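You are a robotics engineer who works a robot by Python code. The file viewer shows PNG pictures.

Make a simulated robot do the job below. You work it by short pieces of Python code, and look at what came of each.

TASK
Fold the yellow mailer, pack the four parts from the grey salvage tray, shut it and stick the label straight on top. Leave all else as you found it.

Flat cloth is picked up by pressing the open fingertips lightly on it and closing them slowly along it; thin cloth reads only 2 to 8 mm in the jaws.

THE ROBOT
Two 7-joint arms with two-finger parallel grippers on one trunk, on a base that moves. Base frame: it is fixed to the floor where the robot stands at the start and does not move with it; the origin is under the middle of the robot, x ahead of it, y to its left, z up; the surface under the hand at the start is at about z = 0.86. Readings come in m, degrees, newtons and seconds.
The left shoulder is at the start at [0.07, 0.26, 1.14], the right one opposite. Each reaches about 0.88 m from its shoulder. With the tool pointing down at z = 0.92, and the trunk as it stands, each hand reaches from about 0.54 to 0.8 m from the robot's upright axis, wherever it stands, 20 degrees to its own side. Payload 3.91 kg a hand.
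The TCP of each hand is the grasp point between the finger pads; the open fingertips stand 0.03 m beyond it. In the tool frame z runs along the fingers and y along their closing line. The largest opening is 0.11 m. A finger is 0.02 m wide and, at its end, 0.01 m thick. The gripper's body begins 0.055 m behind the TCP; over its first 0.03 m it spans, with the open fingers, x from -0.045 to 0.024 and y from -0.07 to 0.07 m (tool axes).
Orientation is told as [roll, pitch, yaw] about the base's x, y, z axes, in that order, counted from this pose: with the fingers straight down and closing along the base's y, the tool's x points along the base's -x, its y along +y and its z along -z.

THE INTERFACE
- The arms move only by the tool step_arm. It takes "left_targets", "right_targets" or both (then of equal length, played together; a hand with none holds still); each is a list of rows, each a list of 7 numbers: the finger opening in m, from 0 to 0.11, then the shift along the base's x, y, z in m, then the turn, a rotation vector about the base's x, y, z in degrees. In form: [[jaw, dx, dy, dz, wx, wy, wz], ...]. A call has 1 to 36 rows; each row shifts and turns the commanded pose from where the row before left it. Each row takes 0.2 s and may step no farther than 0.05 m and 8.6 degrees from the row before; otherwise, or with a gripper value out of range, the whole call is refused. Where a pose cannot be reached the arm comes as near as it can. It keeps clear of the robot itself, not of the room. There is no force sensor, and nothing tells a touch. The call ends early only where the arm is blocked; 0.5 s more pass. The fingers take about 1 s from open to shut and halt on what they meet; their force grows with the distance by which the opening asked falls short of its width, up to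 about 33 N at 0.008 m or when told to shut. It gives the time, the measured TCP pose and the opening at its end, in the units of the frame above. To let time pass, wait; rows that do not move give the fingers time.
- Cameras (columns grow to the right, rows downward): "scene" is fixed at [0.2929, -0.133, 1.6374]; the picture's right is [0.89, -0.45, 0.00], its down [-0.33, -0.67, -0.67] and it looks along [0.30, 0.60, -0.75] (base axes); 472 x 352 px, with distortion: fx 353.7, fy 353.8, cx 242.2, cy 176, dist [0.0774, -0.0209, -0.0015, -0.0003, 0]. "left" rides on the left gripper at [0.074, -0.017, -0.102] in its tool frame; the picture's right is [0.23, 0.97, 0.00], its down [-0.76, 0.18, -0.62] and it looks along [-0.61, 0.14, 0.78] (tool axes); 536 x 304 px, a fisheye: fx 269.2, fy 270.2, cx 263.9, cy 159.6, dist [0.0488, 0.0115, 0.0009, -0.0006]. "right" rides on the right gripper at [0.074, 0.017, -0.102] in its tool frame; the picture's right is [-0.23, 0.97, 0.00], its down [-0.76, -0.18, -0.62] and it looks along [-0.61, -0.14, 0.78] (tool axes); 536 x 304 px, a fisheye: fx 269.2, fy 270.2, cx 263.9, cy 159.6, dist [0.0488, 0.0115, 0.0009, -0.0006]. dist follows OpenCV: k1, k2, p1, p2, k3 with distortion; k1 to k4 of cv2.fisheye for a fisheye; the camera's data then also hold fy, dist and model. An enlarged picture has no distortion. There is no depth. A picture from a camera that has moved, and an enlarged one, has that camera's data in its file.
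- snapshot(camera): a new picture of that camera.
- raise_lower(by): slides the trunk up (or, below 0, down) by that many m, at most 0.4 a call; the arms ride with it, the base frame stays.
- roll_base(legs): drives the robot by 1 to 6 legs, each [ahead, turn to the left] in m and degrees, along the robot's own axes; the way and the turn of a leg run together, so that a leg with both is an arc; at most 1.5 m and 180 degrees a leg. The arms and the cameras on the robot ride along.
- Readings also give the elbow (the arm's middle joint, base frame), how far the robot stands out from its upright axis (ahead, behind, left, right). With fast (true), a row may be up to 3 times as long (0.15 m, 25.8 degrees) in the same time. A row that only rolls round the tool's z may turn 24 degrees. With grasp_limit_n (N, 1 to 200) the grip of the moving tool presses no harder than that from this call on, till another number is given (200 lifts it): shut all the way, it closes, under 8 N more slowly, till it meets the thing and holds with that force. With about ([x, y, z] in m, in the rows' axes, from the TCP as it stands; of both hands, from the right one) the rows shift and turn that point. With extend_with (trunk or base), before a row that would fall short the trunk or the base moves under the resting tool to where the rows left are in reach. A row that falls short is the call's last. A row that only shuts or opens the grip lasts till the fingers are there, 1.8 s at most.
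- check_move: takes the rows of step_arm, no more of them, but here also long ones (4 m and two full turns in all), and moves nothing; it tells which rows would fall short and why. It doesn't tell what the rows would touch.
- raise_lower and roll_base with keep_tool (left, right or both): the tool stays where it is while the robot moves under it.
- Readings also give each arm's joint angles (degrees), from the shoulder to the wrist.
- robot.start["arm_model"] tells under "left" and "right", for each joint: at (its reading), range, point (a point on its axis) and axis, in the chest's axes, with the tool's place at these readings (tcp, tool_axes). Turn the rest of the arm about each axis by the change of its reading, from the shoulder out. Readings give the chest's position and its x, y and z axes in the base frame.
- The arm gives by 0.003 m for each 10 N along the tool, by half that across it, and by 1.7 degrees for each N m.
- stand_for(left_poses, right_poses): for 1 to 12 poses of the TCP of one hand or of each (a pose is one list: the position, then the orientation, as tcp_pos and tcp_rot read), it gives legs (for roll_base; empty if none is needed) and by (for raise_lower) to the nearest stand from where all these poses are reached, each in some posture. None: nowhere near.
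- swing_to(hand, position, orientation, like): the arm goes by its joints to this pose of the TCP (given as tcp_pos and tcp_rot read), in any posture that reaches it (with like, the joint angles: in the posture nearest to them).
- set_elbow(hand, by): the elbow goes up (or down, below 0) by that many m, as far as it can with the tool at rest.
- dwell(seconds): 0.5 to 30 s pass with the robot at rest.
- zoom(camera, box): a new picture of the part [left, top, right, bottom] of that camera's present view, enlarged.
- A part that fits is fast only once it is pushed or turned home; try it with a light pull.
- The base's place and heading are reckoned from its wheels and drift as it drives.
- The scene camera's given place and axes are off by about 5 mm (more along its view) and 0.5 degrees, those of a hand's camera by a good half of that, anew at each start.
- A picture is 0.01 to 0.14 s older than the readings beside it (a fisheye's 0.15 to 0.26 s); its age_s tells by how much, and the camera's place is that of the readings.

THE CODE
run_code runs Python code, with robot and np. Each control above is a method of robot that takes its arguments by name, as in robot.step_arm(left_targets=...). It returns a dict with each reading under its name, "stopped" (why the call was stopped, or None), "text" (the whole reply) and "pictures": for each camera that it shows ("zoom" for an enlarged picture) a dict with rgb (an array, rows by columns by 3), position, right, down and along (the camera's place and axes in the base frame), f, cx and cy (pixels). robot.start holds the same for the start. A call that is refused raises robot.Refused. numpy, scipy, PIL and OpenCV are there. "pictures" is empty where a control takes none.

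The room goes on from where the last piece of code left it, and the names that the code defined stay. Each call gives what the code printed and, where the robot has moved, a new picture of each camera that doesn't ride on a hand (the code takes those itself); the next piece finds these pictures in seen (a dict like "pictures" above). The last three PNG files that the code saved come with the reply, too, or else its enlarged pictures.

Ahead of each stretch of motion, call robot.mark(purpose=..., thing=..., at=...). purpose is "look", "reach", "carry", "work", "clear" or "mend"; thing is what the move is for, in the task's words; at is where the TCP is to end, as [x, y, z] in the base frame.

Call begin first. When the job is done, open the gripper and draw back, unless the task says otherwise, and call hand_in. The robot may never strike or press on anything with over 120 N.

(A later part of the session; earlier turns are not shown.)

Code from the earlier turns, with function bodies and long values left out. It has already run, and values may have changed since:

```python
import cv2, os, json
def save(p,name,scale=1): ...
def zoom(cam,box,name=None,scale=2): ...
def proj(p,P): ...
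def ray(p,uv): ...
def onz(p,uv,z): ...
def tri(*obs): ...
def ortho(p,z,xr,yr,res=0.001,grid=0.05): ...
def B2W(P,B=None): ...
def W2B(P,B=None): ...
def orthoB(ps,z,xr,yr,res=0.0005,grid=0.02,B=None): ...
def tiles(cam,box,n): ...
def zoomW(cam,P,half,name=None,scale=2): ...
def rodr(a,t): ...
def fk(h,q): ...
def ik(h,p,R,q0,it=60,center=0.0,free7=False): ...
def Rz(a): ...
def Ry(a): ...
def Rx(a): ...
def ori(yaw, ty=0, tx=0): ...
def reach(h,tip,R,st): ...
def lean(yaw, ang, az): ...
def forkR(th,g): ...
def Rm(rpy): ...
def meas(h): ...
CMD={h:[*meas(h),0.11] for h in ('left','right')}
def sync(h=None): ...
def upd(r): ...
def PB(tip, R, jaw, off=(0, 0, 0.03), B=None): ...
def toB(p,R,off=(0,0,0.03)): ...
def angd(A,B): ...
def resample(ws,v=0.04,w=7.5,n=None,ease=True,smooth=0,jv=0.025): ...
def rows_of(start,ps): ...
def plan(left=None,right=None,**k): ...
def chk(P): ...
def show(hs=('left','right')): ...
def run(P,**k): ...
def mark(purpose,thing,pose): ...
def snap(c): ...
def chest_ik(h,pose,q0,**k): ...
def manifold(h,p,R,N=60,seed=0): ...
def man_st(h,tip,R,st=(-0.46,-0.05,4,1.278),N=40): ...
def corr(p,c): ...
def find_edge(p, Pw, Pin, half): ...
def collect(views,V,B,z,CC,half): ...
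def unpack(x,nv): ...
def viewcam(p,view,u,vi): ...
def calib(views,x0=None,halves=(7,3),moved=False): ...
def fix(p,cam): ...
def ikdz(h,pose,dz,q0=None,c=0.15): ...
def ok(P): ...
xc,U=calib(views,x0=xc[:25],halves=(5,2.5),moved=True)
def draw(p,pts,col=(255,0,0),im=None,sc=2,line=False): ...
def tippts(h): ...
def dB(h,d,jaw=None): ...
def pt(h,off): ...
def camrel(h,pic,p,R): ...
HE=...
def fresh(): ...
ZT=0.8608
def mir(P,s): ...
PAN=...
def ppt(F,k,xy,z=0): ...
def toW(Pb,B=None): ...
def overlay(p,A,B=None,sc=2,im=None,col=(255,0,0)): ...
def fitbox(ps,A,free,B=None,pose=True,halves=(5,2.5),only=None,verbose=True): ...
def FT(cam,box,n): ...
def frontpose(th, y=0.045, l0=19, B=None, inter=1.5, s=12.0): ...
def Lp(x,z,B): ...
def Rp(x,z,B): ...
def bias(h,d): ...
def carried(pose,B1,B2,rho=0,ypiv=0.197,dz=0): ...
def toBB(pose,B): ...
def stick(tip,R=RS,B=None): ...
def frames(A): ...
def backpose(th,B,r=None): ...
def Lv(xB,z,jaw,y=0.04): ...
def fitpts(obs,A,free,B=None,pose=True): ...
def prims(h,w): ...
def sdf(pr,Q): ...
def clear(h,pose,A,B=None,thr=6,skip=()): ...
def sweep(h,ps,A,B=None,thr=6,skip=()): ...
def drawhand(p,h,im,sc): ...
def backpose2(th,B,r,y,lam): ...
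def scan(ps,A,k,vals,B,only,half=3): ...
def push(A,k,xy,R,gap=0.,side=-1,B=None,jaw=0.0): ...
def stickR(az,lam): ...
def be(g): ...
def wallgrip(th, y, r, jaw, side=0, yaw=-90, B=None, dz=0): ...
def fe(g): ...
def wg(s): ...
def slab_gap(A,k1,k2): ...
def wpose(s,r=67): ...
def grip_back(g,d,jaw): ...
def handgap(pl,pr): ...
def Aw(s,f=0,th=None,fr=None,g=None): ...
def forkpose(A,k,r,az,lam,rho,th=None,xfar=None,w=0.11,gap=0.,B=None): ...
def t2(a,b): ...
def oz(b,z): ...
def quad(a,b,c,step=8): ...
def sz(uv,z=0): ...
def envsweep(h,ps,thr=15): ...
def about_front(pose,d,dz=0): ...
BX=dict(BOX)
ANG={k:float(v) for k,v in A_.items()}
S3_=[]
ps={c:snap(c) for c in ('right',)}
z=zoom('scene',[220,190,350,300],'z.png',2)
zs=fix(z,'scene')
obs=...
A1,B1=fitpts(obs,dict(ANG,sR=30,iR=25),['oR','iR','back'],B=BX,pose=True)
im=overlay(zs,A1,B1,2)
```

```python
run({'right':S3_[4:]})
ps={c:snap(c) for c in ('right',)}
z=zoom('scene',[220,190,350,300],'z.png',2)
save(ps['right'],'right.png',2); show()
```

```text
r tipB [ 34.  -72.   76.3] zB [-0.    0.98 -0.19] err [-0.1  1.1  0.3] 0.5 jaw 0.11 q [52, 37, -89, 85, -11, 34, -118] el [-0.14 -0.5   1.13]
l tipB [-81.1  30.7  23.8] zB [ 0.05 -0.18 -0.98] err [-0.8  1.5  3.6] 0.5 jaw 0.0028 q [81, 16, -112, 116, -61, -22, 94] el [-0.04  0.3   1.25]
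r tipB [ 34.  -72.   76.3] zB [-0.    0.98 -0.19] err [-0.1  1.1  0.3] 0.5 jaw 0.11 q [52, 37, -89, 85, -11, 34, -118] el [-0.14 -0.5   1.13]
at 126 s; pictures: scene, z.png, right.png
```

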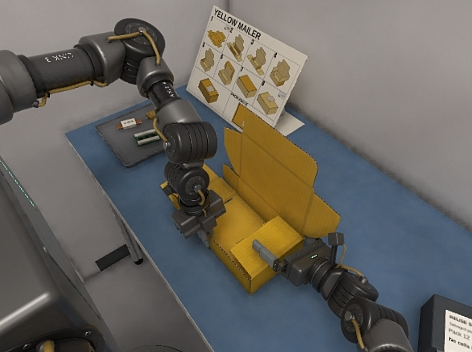

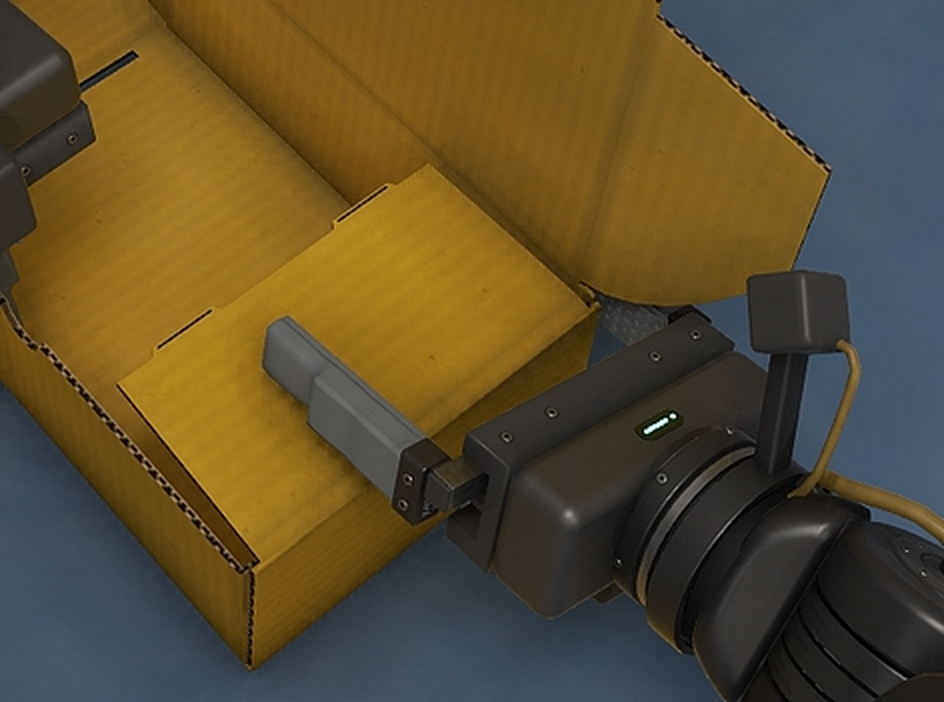

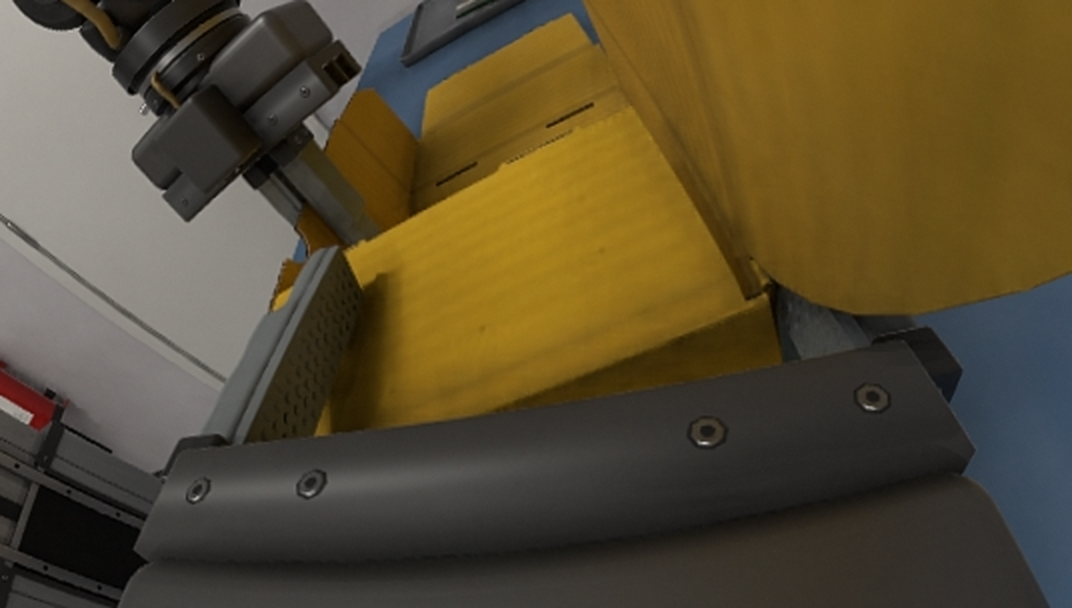

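```python
zs=fix(z,'scene'); pr=fix(ps['right'],'right')
obs=[(zs,2,'iR',(-74.1,-283.4),(118,385)),(zs,2,'iR',(73.5,-283.4),(429,164)),(zs,2,'oR',(-81,-201.5),(254,571)),(zs,2,'oR',(81,-201.5),(600,306)),(zs,2,'oR',(-81,-123.5),(251,668)),(zs,2,'fR',(224,-181.1),(790,275)),(zs,2,'fR',(281.4,-181.1),(830,170)),
 (pr,2,'iR',(73.5,-283.4),(632,107)),(pr,2,'iR',(76.3,-208.3),(747,297)),(pr,2,'oR',(81,-201.5),(768,296))]
A1,B1=fitpts(obs,dict(ANG,sR=55,iR=35),['oR','sR','iR','back'],B=BX,pose=True)
ANG.update({k:A1[k] for k in('oR','sR','iR','back')})
def straddle(s,ph,r=55,x=18,lam=17,gap=0.5,B=None,yaw=180,jaw=None):
    # s=-1 right wall, +1 left wall; ph = inner wall's angle from the vertical
    t=np.radians(ph); w=9.3+gap+r*np.sin(t) if jaw is None else jaw
    yo=124.65+gap; z_=79.15-r*np.cos(t)+1.15*np.sin(t)+10*np.sin(np.radians(lam))
    return PB(np.array([x,s*(yo-w/2),z_])/1e3,lean(yaw,lam,180),w/1e3,B=B)
c=CMD['left']
w0=dB('left',(-4,0,8),0.045); w1=dB('left',(-6,6,60),0.06)
st0=straddle(-1,79,gap=2.5)
t,R=toBB(st0,BX); print(t*1e3,st0[2])
w2=PB([-0.072,0.012,0.112],lean(-105,10,115),0.066)
w3=PB([-0.020,-0.065,0.125],lean(-160,15,165),0.067)
w4=PB([0.012,t[1],0.098],R,st0[2])
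PL=resample([list(c),w0,w1,w2,w3,w4,st0],v=0.03,w=7.8,smooth=1)
print(len(PL))
Af=dict(ANG,front=78)
sweep('left',PL,lambda i:Af if i>1 else ANG,thr=6)
print([handgap(p,CMD['right']) for p in PL[-6:]])
envsweep('left',PL); print(ok({'left':PL}))
```

```text
pts: pose vs BX [ 1.  -0.1] 0.35 {'oR': 89.2, 'sR': 124.9, 'iR': -40.1, 'back': 88.4} [0.9 1.2 0.5 1.  1.1 0.3 0.4 0.3 1.9 0.6]
[ 18.         -94.25525246  72.70809356] 0.06578949508962152
18
   0 {'tip+/front': 4, 'fin+/front': 4, 'tip-/front': 5, 'fin-/front': 5}
   16 {'tip+/oR': 4, 'tip+/sR': 4, 'tip-/iR': 1}
   17 {'tip+/oR': 1, 'tip+/sR': 1, 'tip-/iR': -4}
[(21, 'tip+', 'fin-'), (16, 'tip+', 'fin-'), (9, 'tip+', 'fin-'), (11, 'tip+', 'fin-'), (10, 'fin+', 'body'), (10, 'fin+', 'body')]
True
at 126 s; pictures: scene
```

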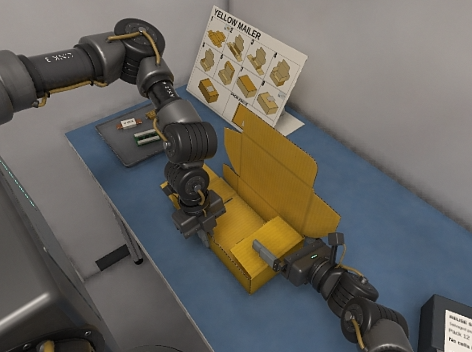

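```python
zr=fix(zoom('right',[280,30,420,170],'zr.png',2),'right')
print(zr['rgb'].shape)
zs2=fix(zoom('scene',[270,210,310,240],'zs2.png',2),'scene')
zs3=fix(zoom('scene',[228,238,272,282],'zs3.png',2),'scene')
```

```text
(536, 536, 3)
at 126 s; pictures: zr.png, zs2.png, zs3.png
```

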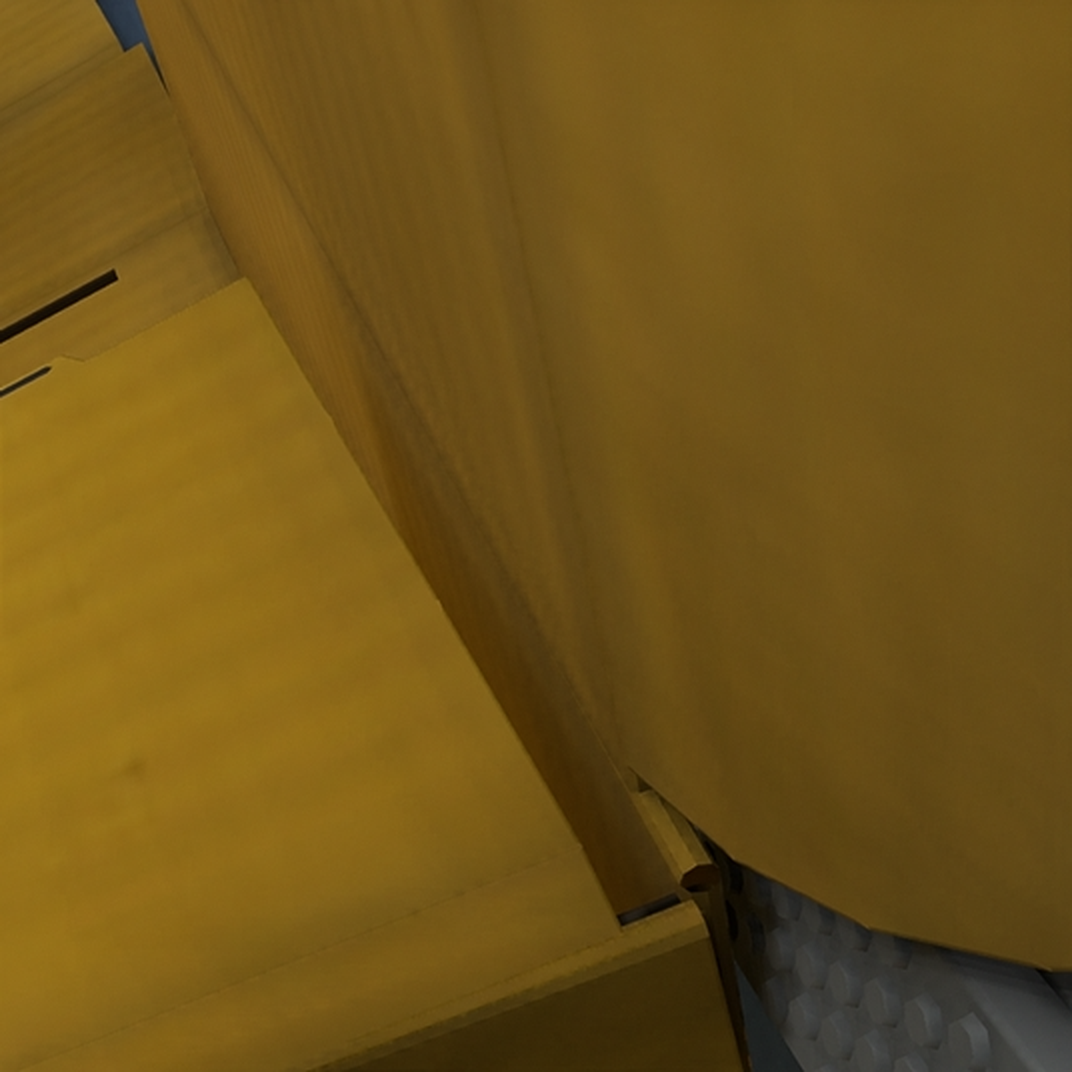

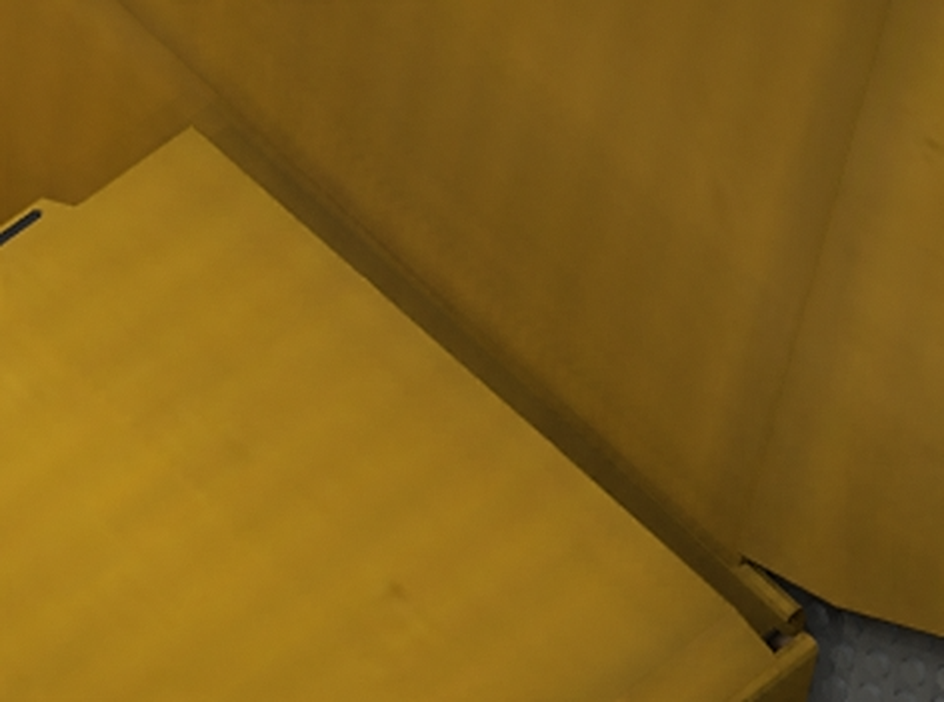

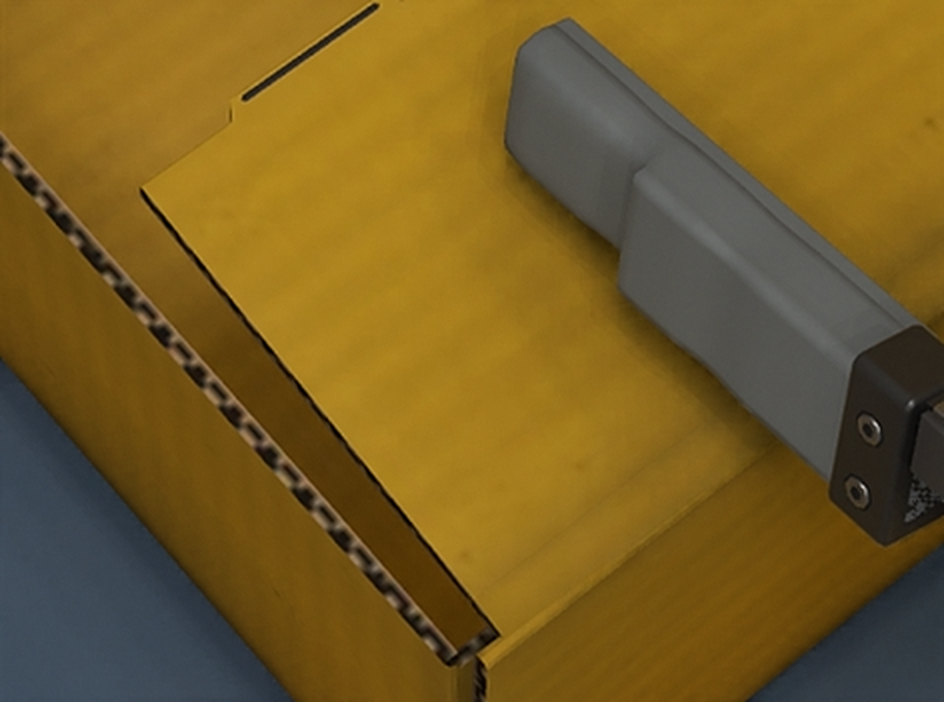

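```python
def T2(*o):
    X,e=tri(*[(p,(np.array(uv)+0.5)/2-0.5) for p,uv in o]); return ((W2B(X,BX)-[0,0,ZT])*1e3).round(1),e
print(T2((zr,(246,279)),(zs2,(192,127))), T2((zr,(582,846)),(zs2,(732,603))), T2((zr,(622,927)),(zs2,(776,652))), T2((zr,(636,770)),(zs2,(742,558))))
print(pt('right',(0,-0.06,0.03)),pt('right',(-0.01,-0.06,0.03)),pt('right',(-0.01,-0.06,-0.02)))
save(zr,'zr.png',0.3)
```

```text
(array([ 74.7, -42.2,  82. ]), [0.0002, 0.0002]) (array([  78.8, -116.4,   78.6]), [0.0005, 0.0005]) (array([  78.8, -122.7,   77.6]), [0.0005, 0.0005]) (array([  83.4, -113.2,   79.3]), [0.0, 0.0])
[-23.8 -69.2  92. ] [-26.5 -71.1  82.6] [ -26.3 -120.2   92. ]
at 126 s; pictures: zr.png
```

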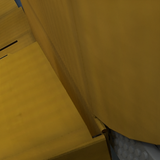

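```python
ANG.update(sR=86,iR=2)
st0=straddle(-1,79,gap=4,x=19); t,R=toBB(st0,BX)
w4=PB([0.014,t[1],0.099],R,st0[2]); w2[2]=w3[2]=st0[2]
PL=resample([list(CMD['left']),w0,w1,w2,w3,w4,st0],v=0.03,w=7.8,smooth=1)
print([handgap(p,CMD['right']) for p in PL[-5:]])
for p in PL[-4:]: print((toBB(p,BX)[0]*1e3).round(1), round(angd(p[1],st0[1]),1))
mark('reach','right inner wall of the yellow mailer',st0)
run({'left':PL[:-2]})
ps={c:snap(c) for c in ('left','right')}
z=zoom('scene',[200,170,350,300],'z.png',2)
save(ps['right'],'right.png',2); save(ps['left'],'left.png',2); show()
```

```text
[(16, 'tip+', 'fin-'), (10, 'tip+', 'fin-'), (12, 'tip+', 'fin-'), (9, 'fin+', 'body'), (8, 'fin+', 'body')]
[ -5.2 -78.1 113.5] 11.8
[  6.3 -87.6 102.3] 4.3
[ 14.7 -93.4  87.7] 0.0
[ 19.  -95.   72.7] 0.0
l tipB [  8.4 -88.  101.5] zB [ 0.28 -0.01 -0.96] err [ 2.1 -0.5 -0.7] 0.3 jaw 0.0673 q [97, -12, -116, 96, -66, -12, 21] el [-0.04  0.12  1.35]
l tipB [  8.4 -88.  101.5] zB [ 0.28 -0.01 -0.96] err [ 2.1 -0.5 -0.7] 0.3 jaw 0.0673 q [97, -12, -116, 96, -66, -12, 21] el [-0.04  0.12  1.35]
r tipB [ 35.5 -72.3  76.3] zB [-0.    0.98 -0.19] err [1.3 0.8 0.2] 0.5 jaw 0.1101 q [52, 37, -89, 84, -11, 35, -118] el [-0.14 -0.5   1.13]
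at 130 s; pictures: scene, z.png, right.png, left.png
```

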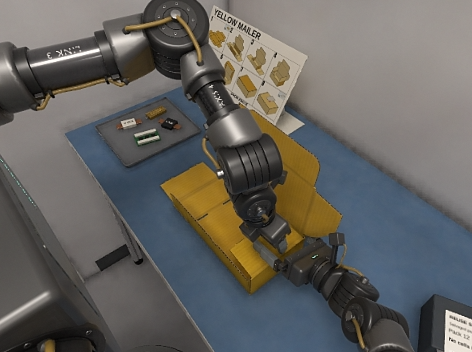

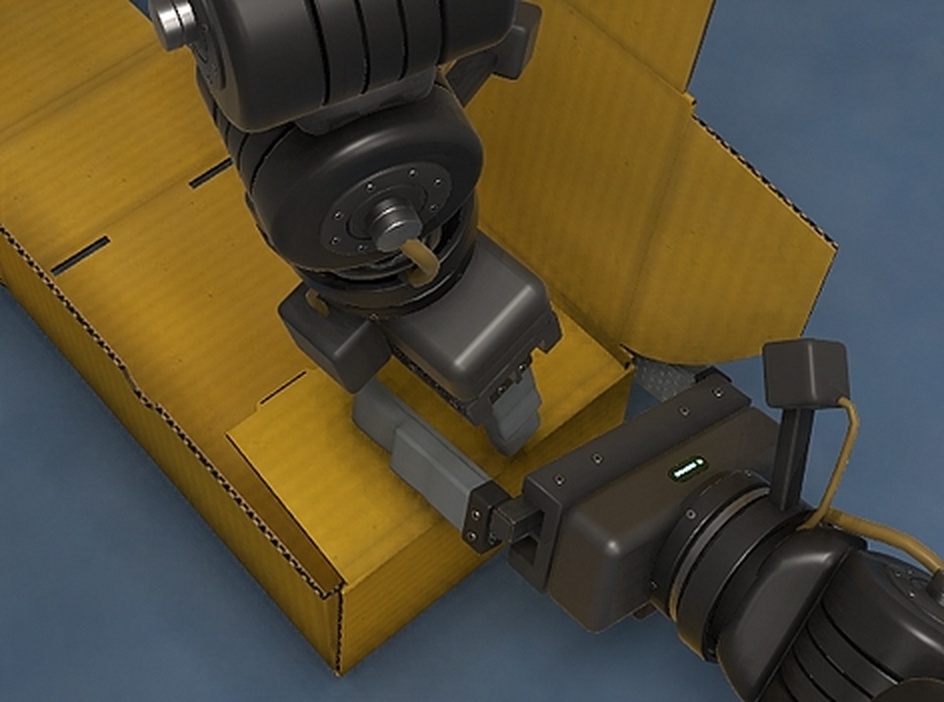

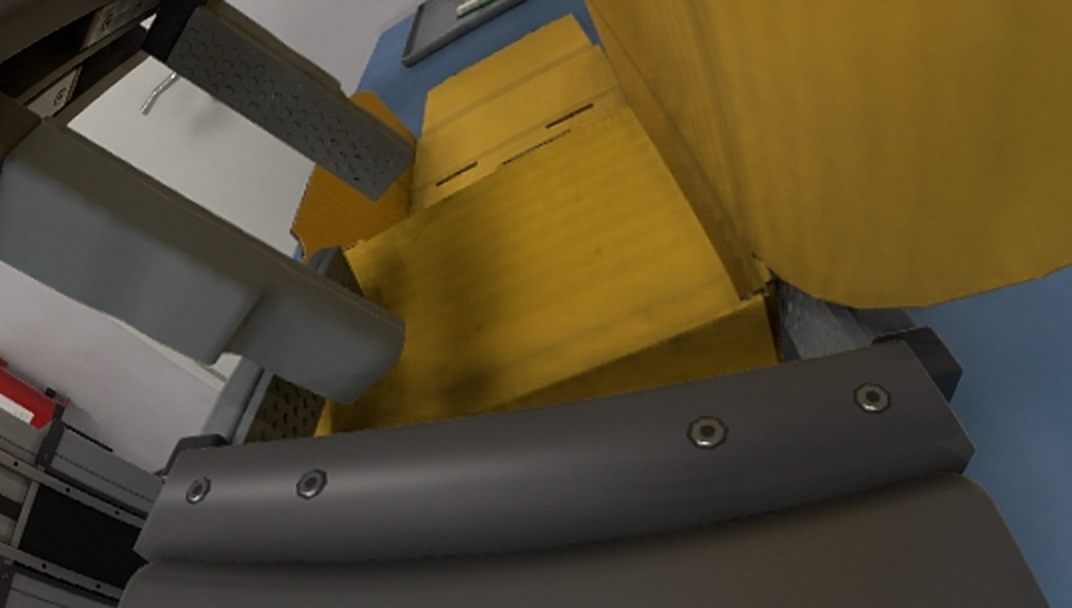

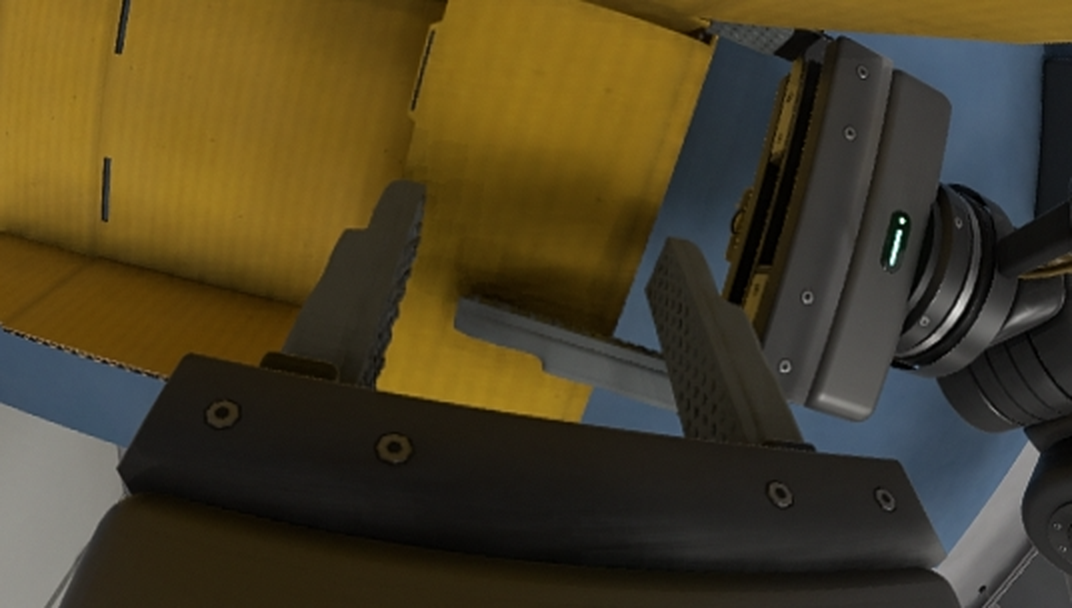

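```python
pl=fix(ps['left'],'left')
def OZ(p,uv,z,sc=2,B=None): return ((W2B(onz(p,(np.array(uv)+0.5)/sc-0.5,ZT+z/1e3),B or BX)-[0,0,ZT])*1e3).round(1)
for uv in[(712,55),(668,190),(615,330),(583,420)]: print(OZ(pl,uv,77))
print(OZ(pl,(412,150),82))
im=overlay(pl,dict(ANG,front=85),BX,2); drawhand(pl,'left',im,2); save(im,'o.png')
```

```text
[  75.7 -125.6   77. ]
[  28.4 -126.    77. ]
[ -24.2 -125.2   77. ]
[ -63.1 -126.1   77. ]
[ 18.7 -42.6  82. ]
at 130 s; pictures: o.png
```

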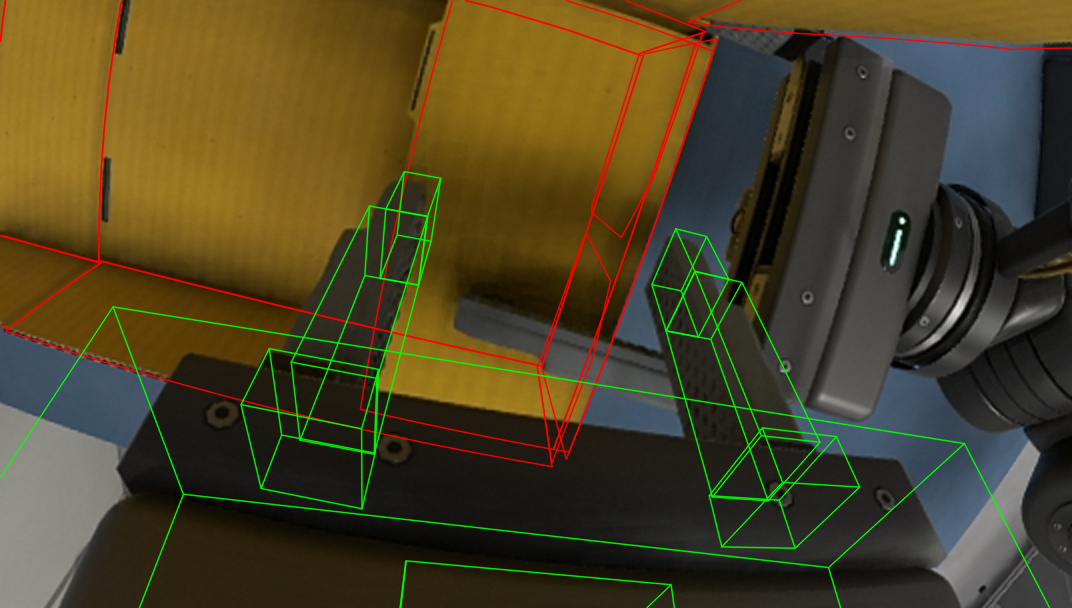

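```python
print(U); print(HE['left'])
fresh(); show(('left',))
p0=snap('left'); pl=fix(p0,'left')
im=overlay(pl,dict(ANG,front=85),BX,2); drawhand(pl,'left',im,2)
im2=cv2.resize(p0['rgb'],None,fx=2,fy=2,interpolation=cv2.INTER_CUBIC); drawhand(p0,'left',im2,2)
save(np.vstack([im[120:480,250:900],im2[120:480,250:900]]),'o.png',1.5)
```

```text
{'B': {'c': array([0.49425066, 0.31378013]), 'a': np.float64(11.980746674562019)}, 'z': np.float64(0.863241111800243), 'cam': {'scene': array([-0.00067312, -0.00118655, -0.00347289, -0.0001446 ,  0.00553388,  0.00053143]), 'left': array([-0.0040099 , -0.0005405 ,  0.00006773, -0.00331532, -0.00306214,  0.00165515]), 'right': array([-0.00150448,  0.00080096, -0.00066509, -0.00323955, -0.00070853, -0.00341656])}, 'odo': array([-0.00639623,  0.0083996 ,  0.59579243]), 'V': {'f0': array([-156.79075913,   13.99995191]), 'f1': array([-156.78708657,  120.49995077]), 'e0': array([-154.79966835,  121.08937642]), 'e1': array([-151.4217596 ,  171.41635876]), 'e2': array([-138.92209517,  196.50918366]), 'e3': array([-86.00082507, 196.55540156]), 'w0': array([-77.23974299, 203.00939334]), 'w1': array([-74.1172885 , 283.29524393]), 'w2': array([ 73.64386253, 283.32328751]), 'w3': array([ 76.66015121, 202.98728797]), 'b3': array([ 86.00168088, 196.54779529]), 'b2': array([138.34124962, 196.51741912]), 'b1': array([150.9365806 , 171.29059382]), 'b0': array([154.20407628, 121.04489781]), 'l0': array([224.00008133, 181.10008769]), 'l1': array([281.49341711, 181.1188776 ]), 'l2': array([305.04520024, 114.36741464]), 't0': array([310.99884655, 108.49763352]), 't1': array([357.99858856, 108.6088726 ]), 't2': array([382.94472322,  84.99916899]), 't3': array([382.95580713,  -0.00079692]), 's0': array([ 25.29000181, 115.56523049]), 's1': array([ 58.34193012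, 115.56923995]), 's2': array([ 58.36995446, 120.11490106]), 's3': array([ 25.37705098, 120.12962432]), 'r0': array([-58.95808702, 115.55603291]), 'r1': array([-25.86275956, 115.57286529]), 'r2': array([-25.86172585, 120.13112535]), 'r3': array([-58.83977197, 120.12202087])}, 'dv': array([[-0.        , -0.        , -0.        ,  0.        ,  0.        ,  0.        ],
       [-0.00048195,  0.00030367, -0.00027831, -0.00054066,  0.00015408, -0.00015349],
       [ 0.00011408, -0.00061952,  0.00030589,  0.00028303, -0.00080247, -0.0005721 ],
       [ 0.00025604,  0.00108161,  0.00043786, -0.00011423, -0.00055381,  0.00048218],
       [-0.00010975,  0.00073447,  0.00016416, -0.00033371,  0.00171013,  0.00005228],
       [ 0.00011455, -0.00140027, -0.00015762,  0.00056997,  0.00032133, -0.00028636],
       [ 0.00127295,  0.0002005 , -0.00067263, -0.00062463, -0.00051464, -0.00019352],
       [-0.00131908, -0.00029322,  0.00018407,  0.00059241, -0.00041113,  0.00062589]])}
(array([ 0.07432082, -0.017     , -0.10272987]), array([[ 0.22759983, -0.76278618, -0.60533371],
       [ 0.9737    ,  0.1782    ,  0.1417    ],
       [-0.00029724, -0.62166963,  0.7833577 ]]))
l tipB [  6.1 -85.6 101.5] zB [ 0.28 -0.01 -0.96] err [-0.3  1.9 -0.7] 0.2 jaw 0.0673 q [97, -12, -116, 96, -66, -12, 21] el [-0.04  0.12  1.35]
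at 130 s; pictures: o.png
```

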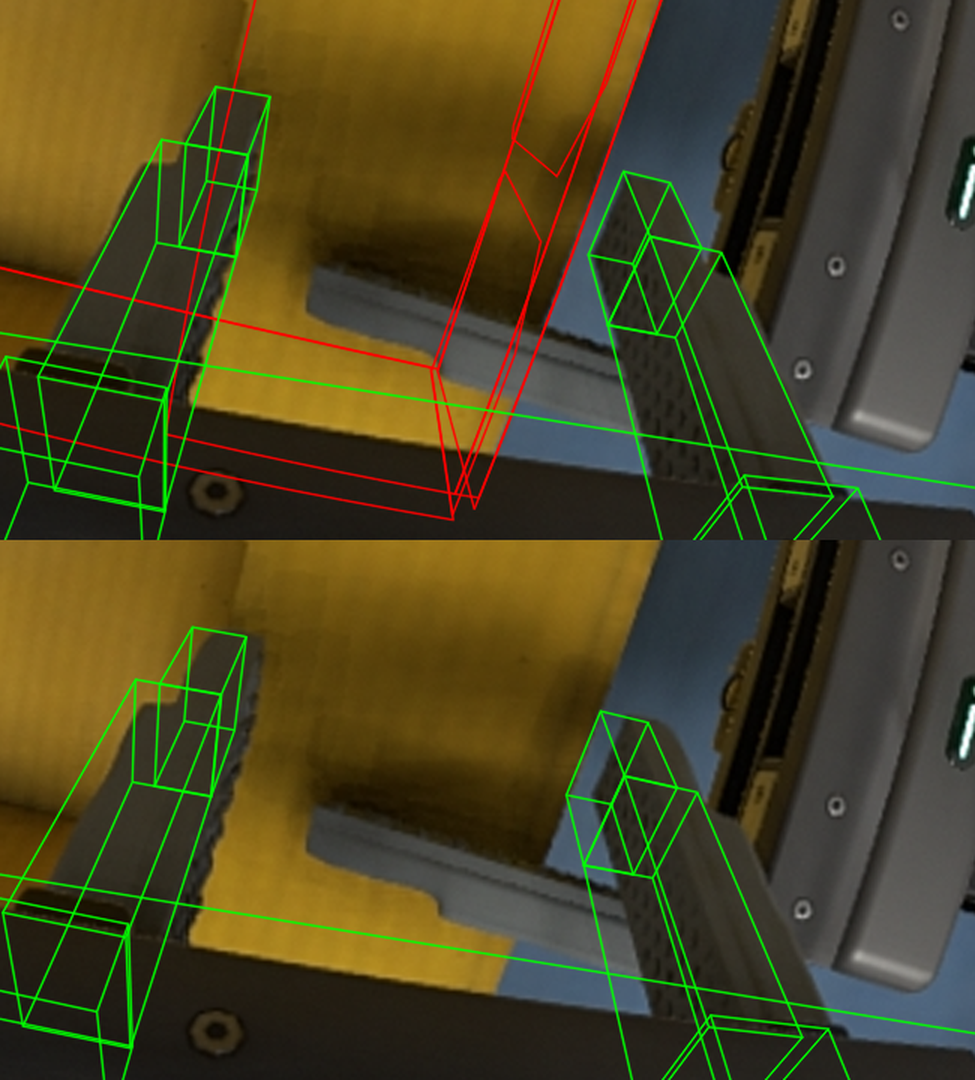

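```python
ANG.update(front=85)
st0=straddle(-1,79,gap=5.5,x=19); t,R=toBB(st0,BX)
SL=[PB([0.015,t[1],0.088],R,CMD['left'][2]),[st0[0],st0[1],CMD['left'][2]]]
for ph,g,x in((70,4.0,18),(60,2.5,17),(50,1.0,15),(42,0.5,13),(35,0.5,11),(28,0.5,10),(22,0.5,10)): SL.append(straddle(-1,ph,gap=g,x=x))
print([round(p[2]*1e3,1) for p in SL])
c=CMD['right']; back=lambda d,up=0:[c[0]-c[1][:,2]*d/1e3+[0,0,up/1e3],c[1],c[2]]
hov=PB([-0.078,-0.232,0.122],stickR(-90,30),0.045)
r2=PB([0.008,-0.150,0.098],lean(-90,70,-95)@Rz(-10),0.10)
r3=PB([-0.040,-0.200,0.115],lean(-90,50,-95)@Rz(-4),0.075)
RR=[list(c),list(c),back(8),back(28),back(50)]+resample([back(50),r2,r3,hov],v=0.035,w=8,smooth=1,ease=False)
n=max(len(SL),len(RR)); print(len(SL),len(RR))
SLp=SL+[SL[-1]]*(n-len(SL)); RRp=RR+[RR[-1]]*(n-len(RR))
Ai=lambda i:dict(ANG,sR=90,iR=[0,11,20,30,40,48,55,62,68][min(i,8)],back=88 if i<4 else 83)
sweep('right',RRp,Ai,thr=5); print('L'); sweep('left',SLp,Ai,thr=5,skip=('iR','oR','sR'))
print([handgap(a,b)[0] for a,b in zip(SLp,RRp)]); envsweep('right',RRp); print(ok({'left':SLp,'right':RRp}))
```

```text
[np.float64(67.3), np.float64(67.3), np.float64(65.0), np.float64(59.4), np.float64(52.4), np.float64(46.6), np.float64(41.3), np.float64(35.6), np.float64(30.4)]
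9 15
   0 {'tip+/back': 2, 'fin+/back': 2, 'fin+/beR': 2, 'fin+/oR': 3, 'tip-/iR': 0, 'fin-/iR': 4, 'fin+/fR': 2, 'body/fR': 2}
   1 {'tip+/back': 2, 'fin+/back': 2, 'fin+/beR': 2, 'fin+/oR': 3, 'fin+/fR': 2, 'body/fR': 2}
   2 {'tip+/back': 2, 'fin+/back': 2, 'fin+/beR': 2, 'fin+/oR': 3, 'fin+/fR': 2}
   3 {'tip+/back': 2, 'tip+/beR': 2, 'tip+/oR': 3, 'fin+/oR': 3, 'tip+/fR': 3, 'fin+/fR': 2}
   4 {'tip+/back': 2, 'tip+/beR': 2, 'tip+/oR': 3, 'tip+/fR': -1}
   5 {'tip+/fR': 2, 'fin+/fR': 5}
L
   4 {'tip+/beR': 4, 'fin+/beR': 4}
   5 {'tip+/beR': 3, 'fin+/beR': 3}
   6 {'tip+/feR': 5, 'fin+/feR': 4, 'tip+/beR': 3, 'fin+/beR': 3}
   7 {'tip+/feR': 4, 'fin+/feR': 3, 'tip+/beR': 3, 'fin+/beR': 3}
   8 {'tip+/feR': 4, 'fin+/feR': 3, 'tip+/beR': 3, 'fin+/beR': 3}
   9 {'tip+/feR': 4, 'fin+/feR': 3, 'tip+/beR': 3, 'fin+/beR': 3}
   10 {'tip+/feR': 4, 'fin+/feR': 3, 'tip+/beR': 3, 'fin+/beR': 3}
   11 {'tip+/feR': 4, 'fin+/feR': 3, 'tip+/beR': 3, 'fin+/beR': 3}
   12 {'tip+/feR': 4, 'fin+/feR': 3, 'tip+/beR': 3, 'fin+/beR': 3}
   13 {'tip+/feR': 4, 'fin+/feR': 3, 'tip+/beR': 3, 'fin+/beR': 3}
   14 {'tip+/feR': 4, 'fin+/feR': 3, 'tip+/beR': 3, 'fin+/beR': 3}
[7, 7, 3, 7, 1, -1, -1, 3, 10, 17, 11, 12, 25, 33, 44]
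True
at 130 s; pictures: scene
```

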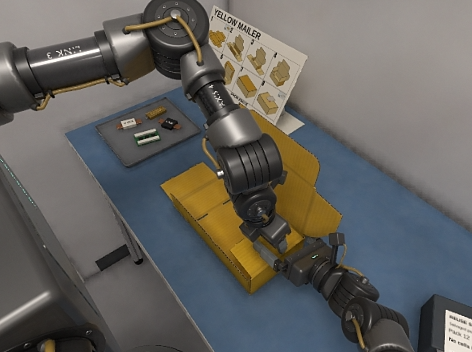

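```python
jw=CMD['left'][2]
SL=[PB([0.016,t[1],0.088],R,jw),PB([0.020,t[1],0.074],R,jw),PB([0.021,t[1],0.070],R,jw)]
for ph,g,x in((70,4.0,21),(64,2.5,20),(57,1.5,19),(50,0.5,17),(42,0.5,15),(35,0.5,13),(28,0.5,11),(22,0.5,10)): SL.append(straddle(-1,ph,gap=g,x=x))
SL[3][2]=min(SL[3][2],jw-0.0031)
print([round(float(p[2])*1e3,1) for p in SL])
b1=dB('right',(0,-12,1)); b2=dB('right',(0,-38,2)); b3=dB('right',(-2,-68,3))
r2=PB([0.012,-0.170,0.088],lean(-90,72,-95)@Rz(-11),0.10)
r3=PB([-0.040,-0.215,0.110],lean(-90,50,-95)@Rz(-4),0.075)
hov=PB([-0.078,-0.235,0.122],stickR(-90,30),0.045)
RR=[list(c),list(c),b1,b2,b3]+resample([b3,r2,r3,hov],v=0.035,w=8,smooth=1,ease=False)
n=max(len(SL),len(RR)); print(len(SL),len(RR))
SLp=SL+[SL[-1]]*(n-len(SL)); RRp=RR+[RR[-1]]*(n-len(RR))
Ai=lambda i:dict(ANG,sR=90,iR=[0,8,12,20,26,33,40,48,55,62,68][min(i,10)],back=88 if i<4 else 83)
sweep('right',RRp,Ai,thr=5); print('L'); sweep('left',SLp,Ai,thr=5,skip=('iR','oR','sR','feR','beR'))
print([handgap(a,b) for a,b in zip(SLp,RRp)]); envsweep('right',RRp); print(ok({'left':SLp,'right':RRp}))
```

```text
[67.3, 67.3, 67.3, 64.2, 61.2, 56.9, 51.9, 46.6, 41.3, 35.6, 30.4]
11 15
   0 {'tip+/back': 2, 'fin+/back': 2, 'fin+/beR': 2, 'fin+/oR': 3, 'tip-/iR': 0, 'fin-/iR': 4, 'fin+/fR': 2, 'body/fR': 2}
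   1 {'tip+/back': 2, 'fin+/back': 2, 'fin+/beR': 2, 'fin+/oR': 3, 'fin+/fR': 2, 'body/fR': 2}
   2 {'tip+/back': 2, 'fin+/back': 2, 'fin+/beR': 2, 'fin+/oR': 3, 'fin+/fR': 3}
   3 {'tip+/back': 2, 'tip+/beR': 2, 'tip+/oR': 3, 'tip-/oR': 5, 'tip-/sR': 4, 'tip-/iR': 4}
L
[(7, 'fin+', 'body'), (7, 'fin+', 'body'), (10, 'body', 'body'), (14, 'fin+', 'fin-'), (15, 'fin+', 'tip-'), (20, 'fin+', 'tip-'), (24, 'body', 'fin-'), (24, 'body', 'fin-'), (25, 'body', 'tip-'), (22, 'body', 'tip-'), (17, 'body', 'tip+'), (23, 'body', 'tip+'), (33, 'body', 'tip+'), (41, 'body', 'tip+'), (47, 'body', 'tip+')]
True
at 130 s; pictures: scene
```

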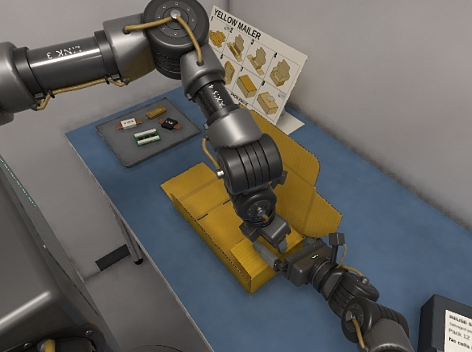

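```python
SLp[4][2]=0.061
mark('work','right inner wall of the yellow mailer',SLp[-1])
r=run({'left':SLp[:2]})
e=(meas('left')[0]-CMD['left'][0])[2]
if not r.get('stopped') and e<0.003:
    run({'left':SLp[2:],'right':RRp[2:]})
ps={c:snap(c) for c in ('left','right')}
z=zoom('scene',[200,190,330,300],'z.png',2)
save(ps['right'],'right.png',2); save(ps['left'],'left.png',2); fresh(); show()
```

```text
l tipB [ 20.5 -93.3  74.1] zB [ 0.3   0.   -0.96] err [0.4 2.3 0.1] 0.4 jaw 0.0672 q [94, -14, -119, 90, -64, -12, 14] el [-0.04  0.11  1.33]
l tipB [   8.5 -109.1   30.5] zB [ 0.3   0.   -0.96] err [-1.6  0.8 -1. ] 0.2 jaw 0.0305 q [87, -16, -118, 85, -66, -17, 11] el [-0.05  0.09  1.29]
r tipB [ -75.5 -233.6  122.6] zB [ 0.    0.5  -0.87] err [2.4 1.4 0.6] 0.4 jaw 0.0449 q [82, 57, -99, 130, -52, -4, -110] el [-0.16 -0.6   1.28]
l tipB [   8.4 -106.9   30.6] zB [ 0.29  0.   -0.96] err [-1.6  3.  -0.9] 0.2 jaw 0.0305 q [87, -16, -118, 85, -66, -17, 11] el [-0.05  0.09  1.29]
r tipB [ -76.1 -233.7  120.7] zB [ 0.    0.5  -0.87] err [ 1.8  1.3 -1.2] 0.3 jaw 0.0449 q [82, 57, -99, 130, -52, -4, -110] el [-0.16 -0.6   1.28]
at 134 s; pictures: scene, z.png, right.png, left.png
```

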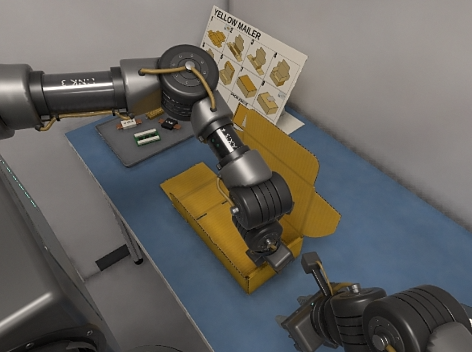

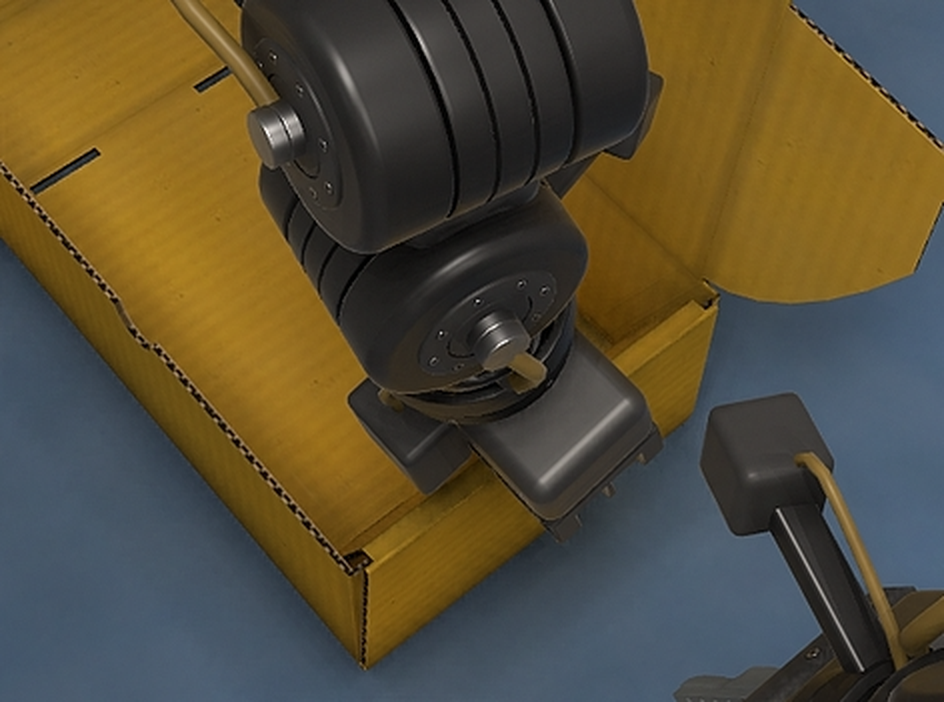

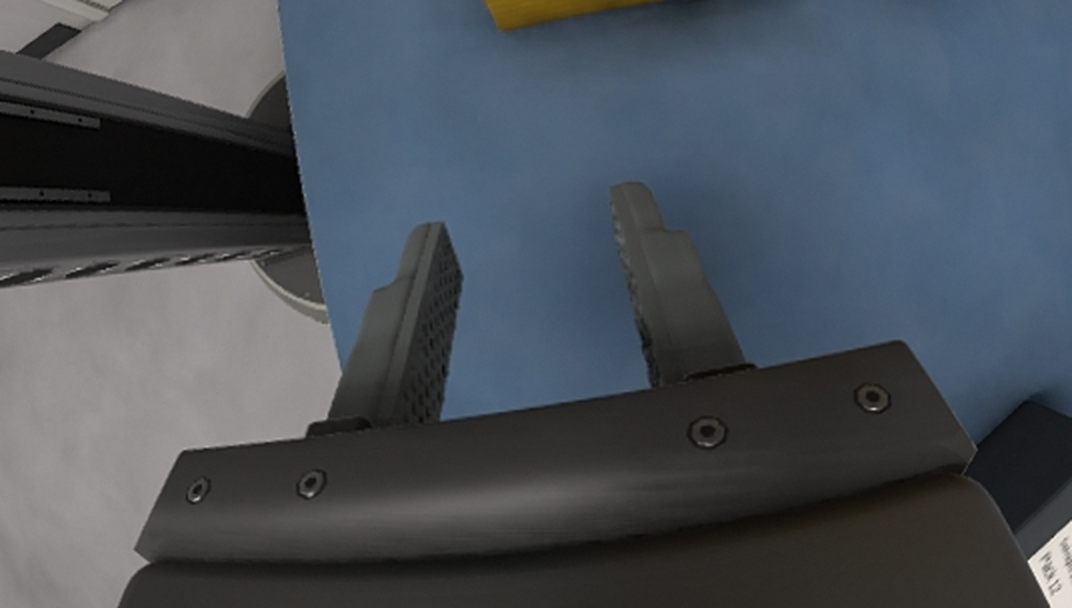

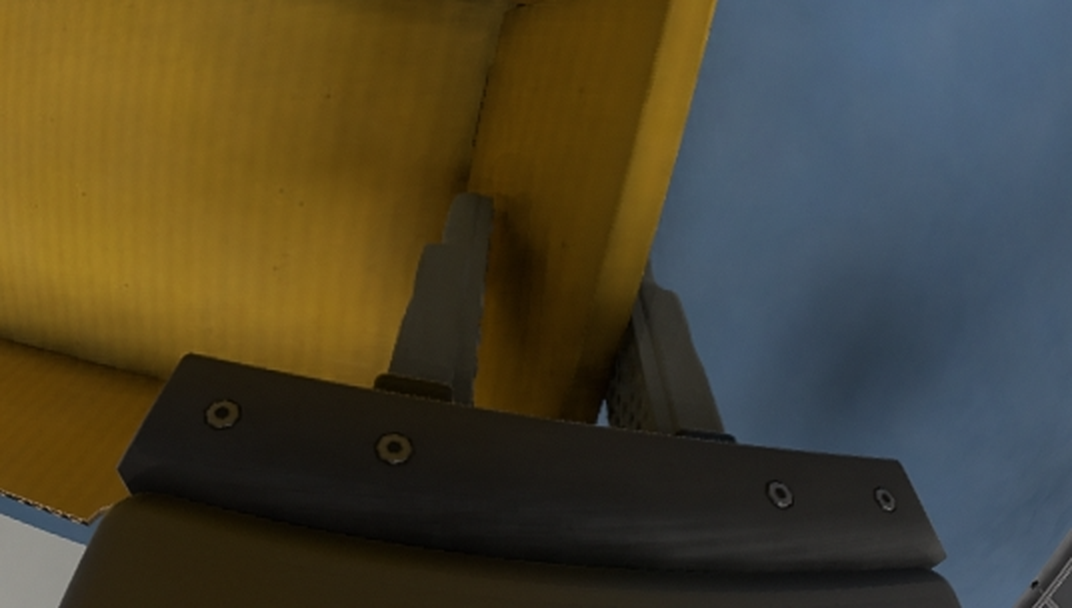

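```python
SC=[]
for w in (25,20,15,11):
    SC.append(PB(np.array([9,-125.3+w/2,31.5])/1e3,lean(180,17,180),w/1e3))
SC.append(PB(np.array([9,-121,31.5])/1e3,lean(180,17,180),0.0)); SC.append(SC[-1])
mark('work','right inner wall of the yellow mailer',SC[-1])
r=run({'left':SC}); print(r['text'])
ps={c:snap(c) for c in ('left',)}
z=zoom('scene',[230,230,320,300],'z.png',2)
zl=zoom('left',[220,0,380,160],'zl.png',2)
save(ps['left'],'left.png',2); fresh(); show()
```

```text
l tipB [   8.6 -120.7   32.9] zB [ 0.29  0.01 -0.96] err [-0.5  0.1  1.4] 0.5 jaw 0.0088 q [87, -18, -118, 82, -66, -16, 10] el [-0.05  0.08  1.28]
t: 135.6
left_tcp_pos: [0.5331, 0.1846, 0.9224]
left_tcp_rot: [-0.5, 17.1, -167.6]
left_gripper_width: 0.0088
left_joint angles: [87.0, -18.0, -117.9, 82.4, -66.3, -16.1, 10.4]
left_elbow: [0.4384, 0.3705, 1.285]
right_tcp_pos: [0.4871, 0.0435, 1.0095]
right_tcp_rot: [-0.1, 29.9, -77.6]
right_gripper_width: 0.0449
right_joint angles: [82.2, 56.8, -98.7, 129.7, -52.3, -3.4, -110.4]
right_elbow: [0.4815, -0.3136, 1.283]
left joints allow a turn about the tool's z of: [190.0, -170.0]
trunk travel left (down, up): [-0.831, 0.109]
robot x, y, heading: [0.0553, 0.1586, 13.6]
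stands out: [0.532, 0.284, 0.332, 0.629]
chest position: [0.0569, 0.1562, 1.3179]
chest axes: [[0.9709, 0.2396, 0.0002], [-0.2396, 0.9709, 0.0002], [-0.0002, -0.0002, 1.0]]
l tipB [   6.5 -120.5   33.5] zB [ 0.29  0.01 -0.96] err [-2.6  0.2  2. ] 0.5 jaw 0.0088 q [87, -18, -118, 82, -66, -16, 10] el [-0.05  0.08  1.28]
r tipB [ -76.5 -233.6  120.9] zB [ 0.    0.5  -0.87] err [ 1.5  1.4 -1.1] 0.2 jaw 0.0449 q [82, 57, -99, 130, -52, -3, -110] el [-0.16 -0.6   1.28]
at 136 s; pictures: scene, z.png, zl.png, left.png
```

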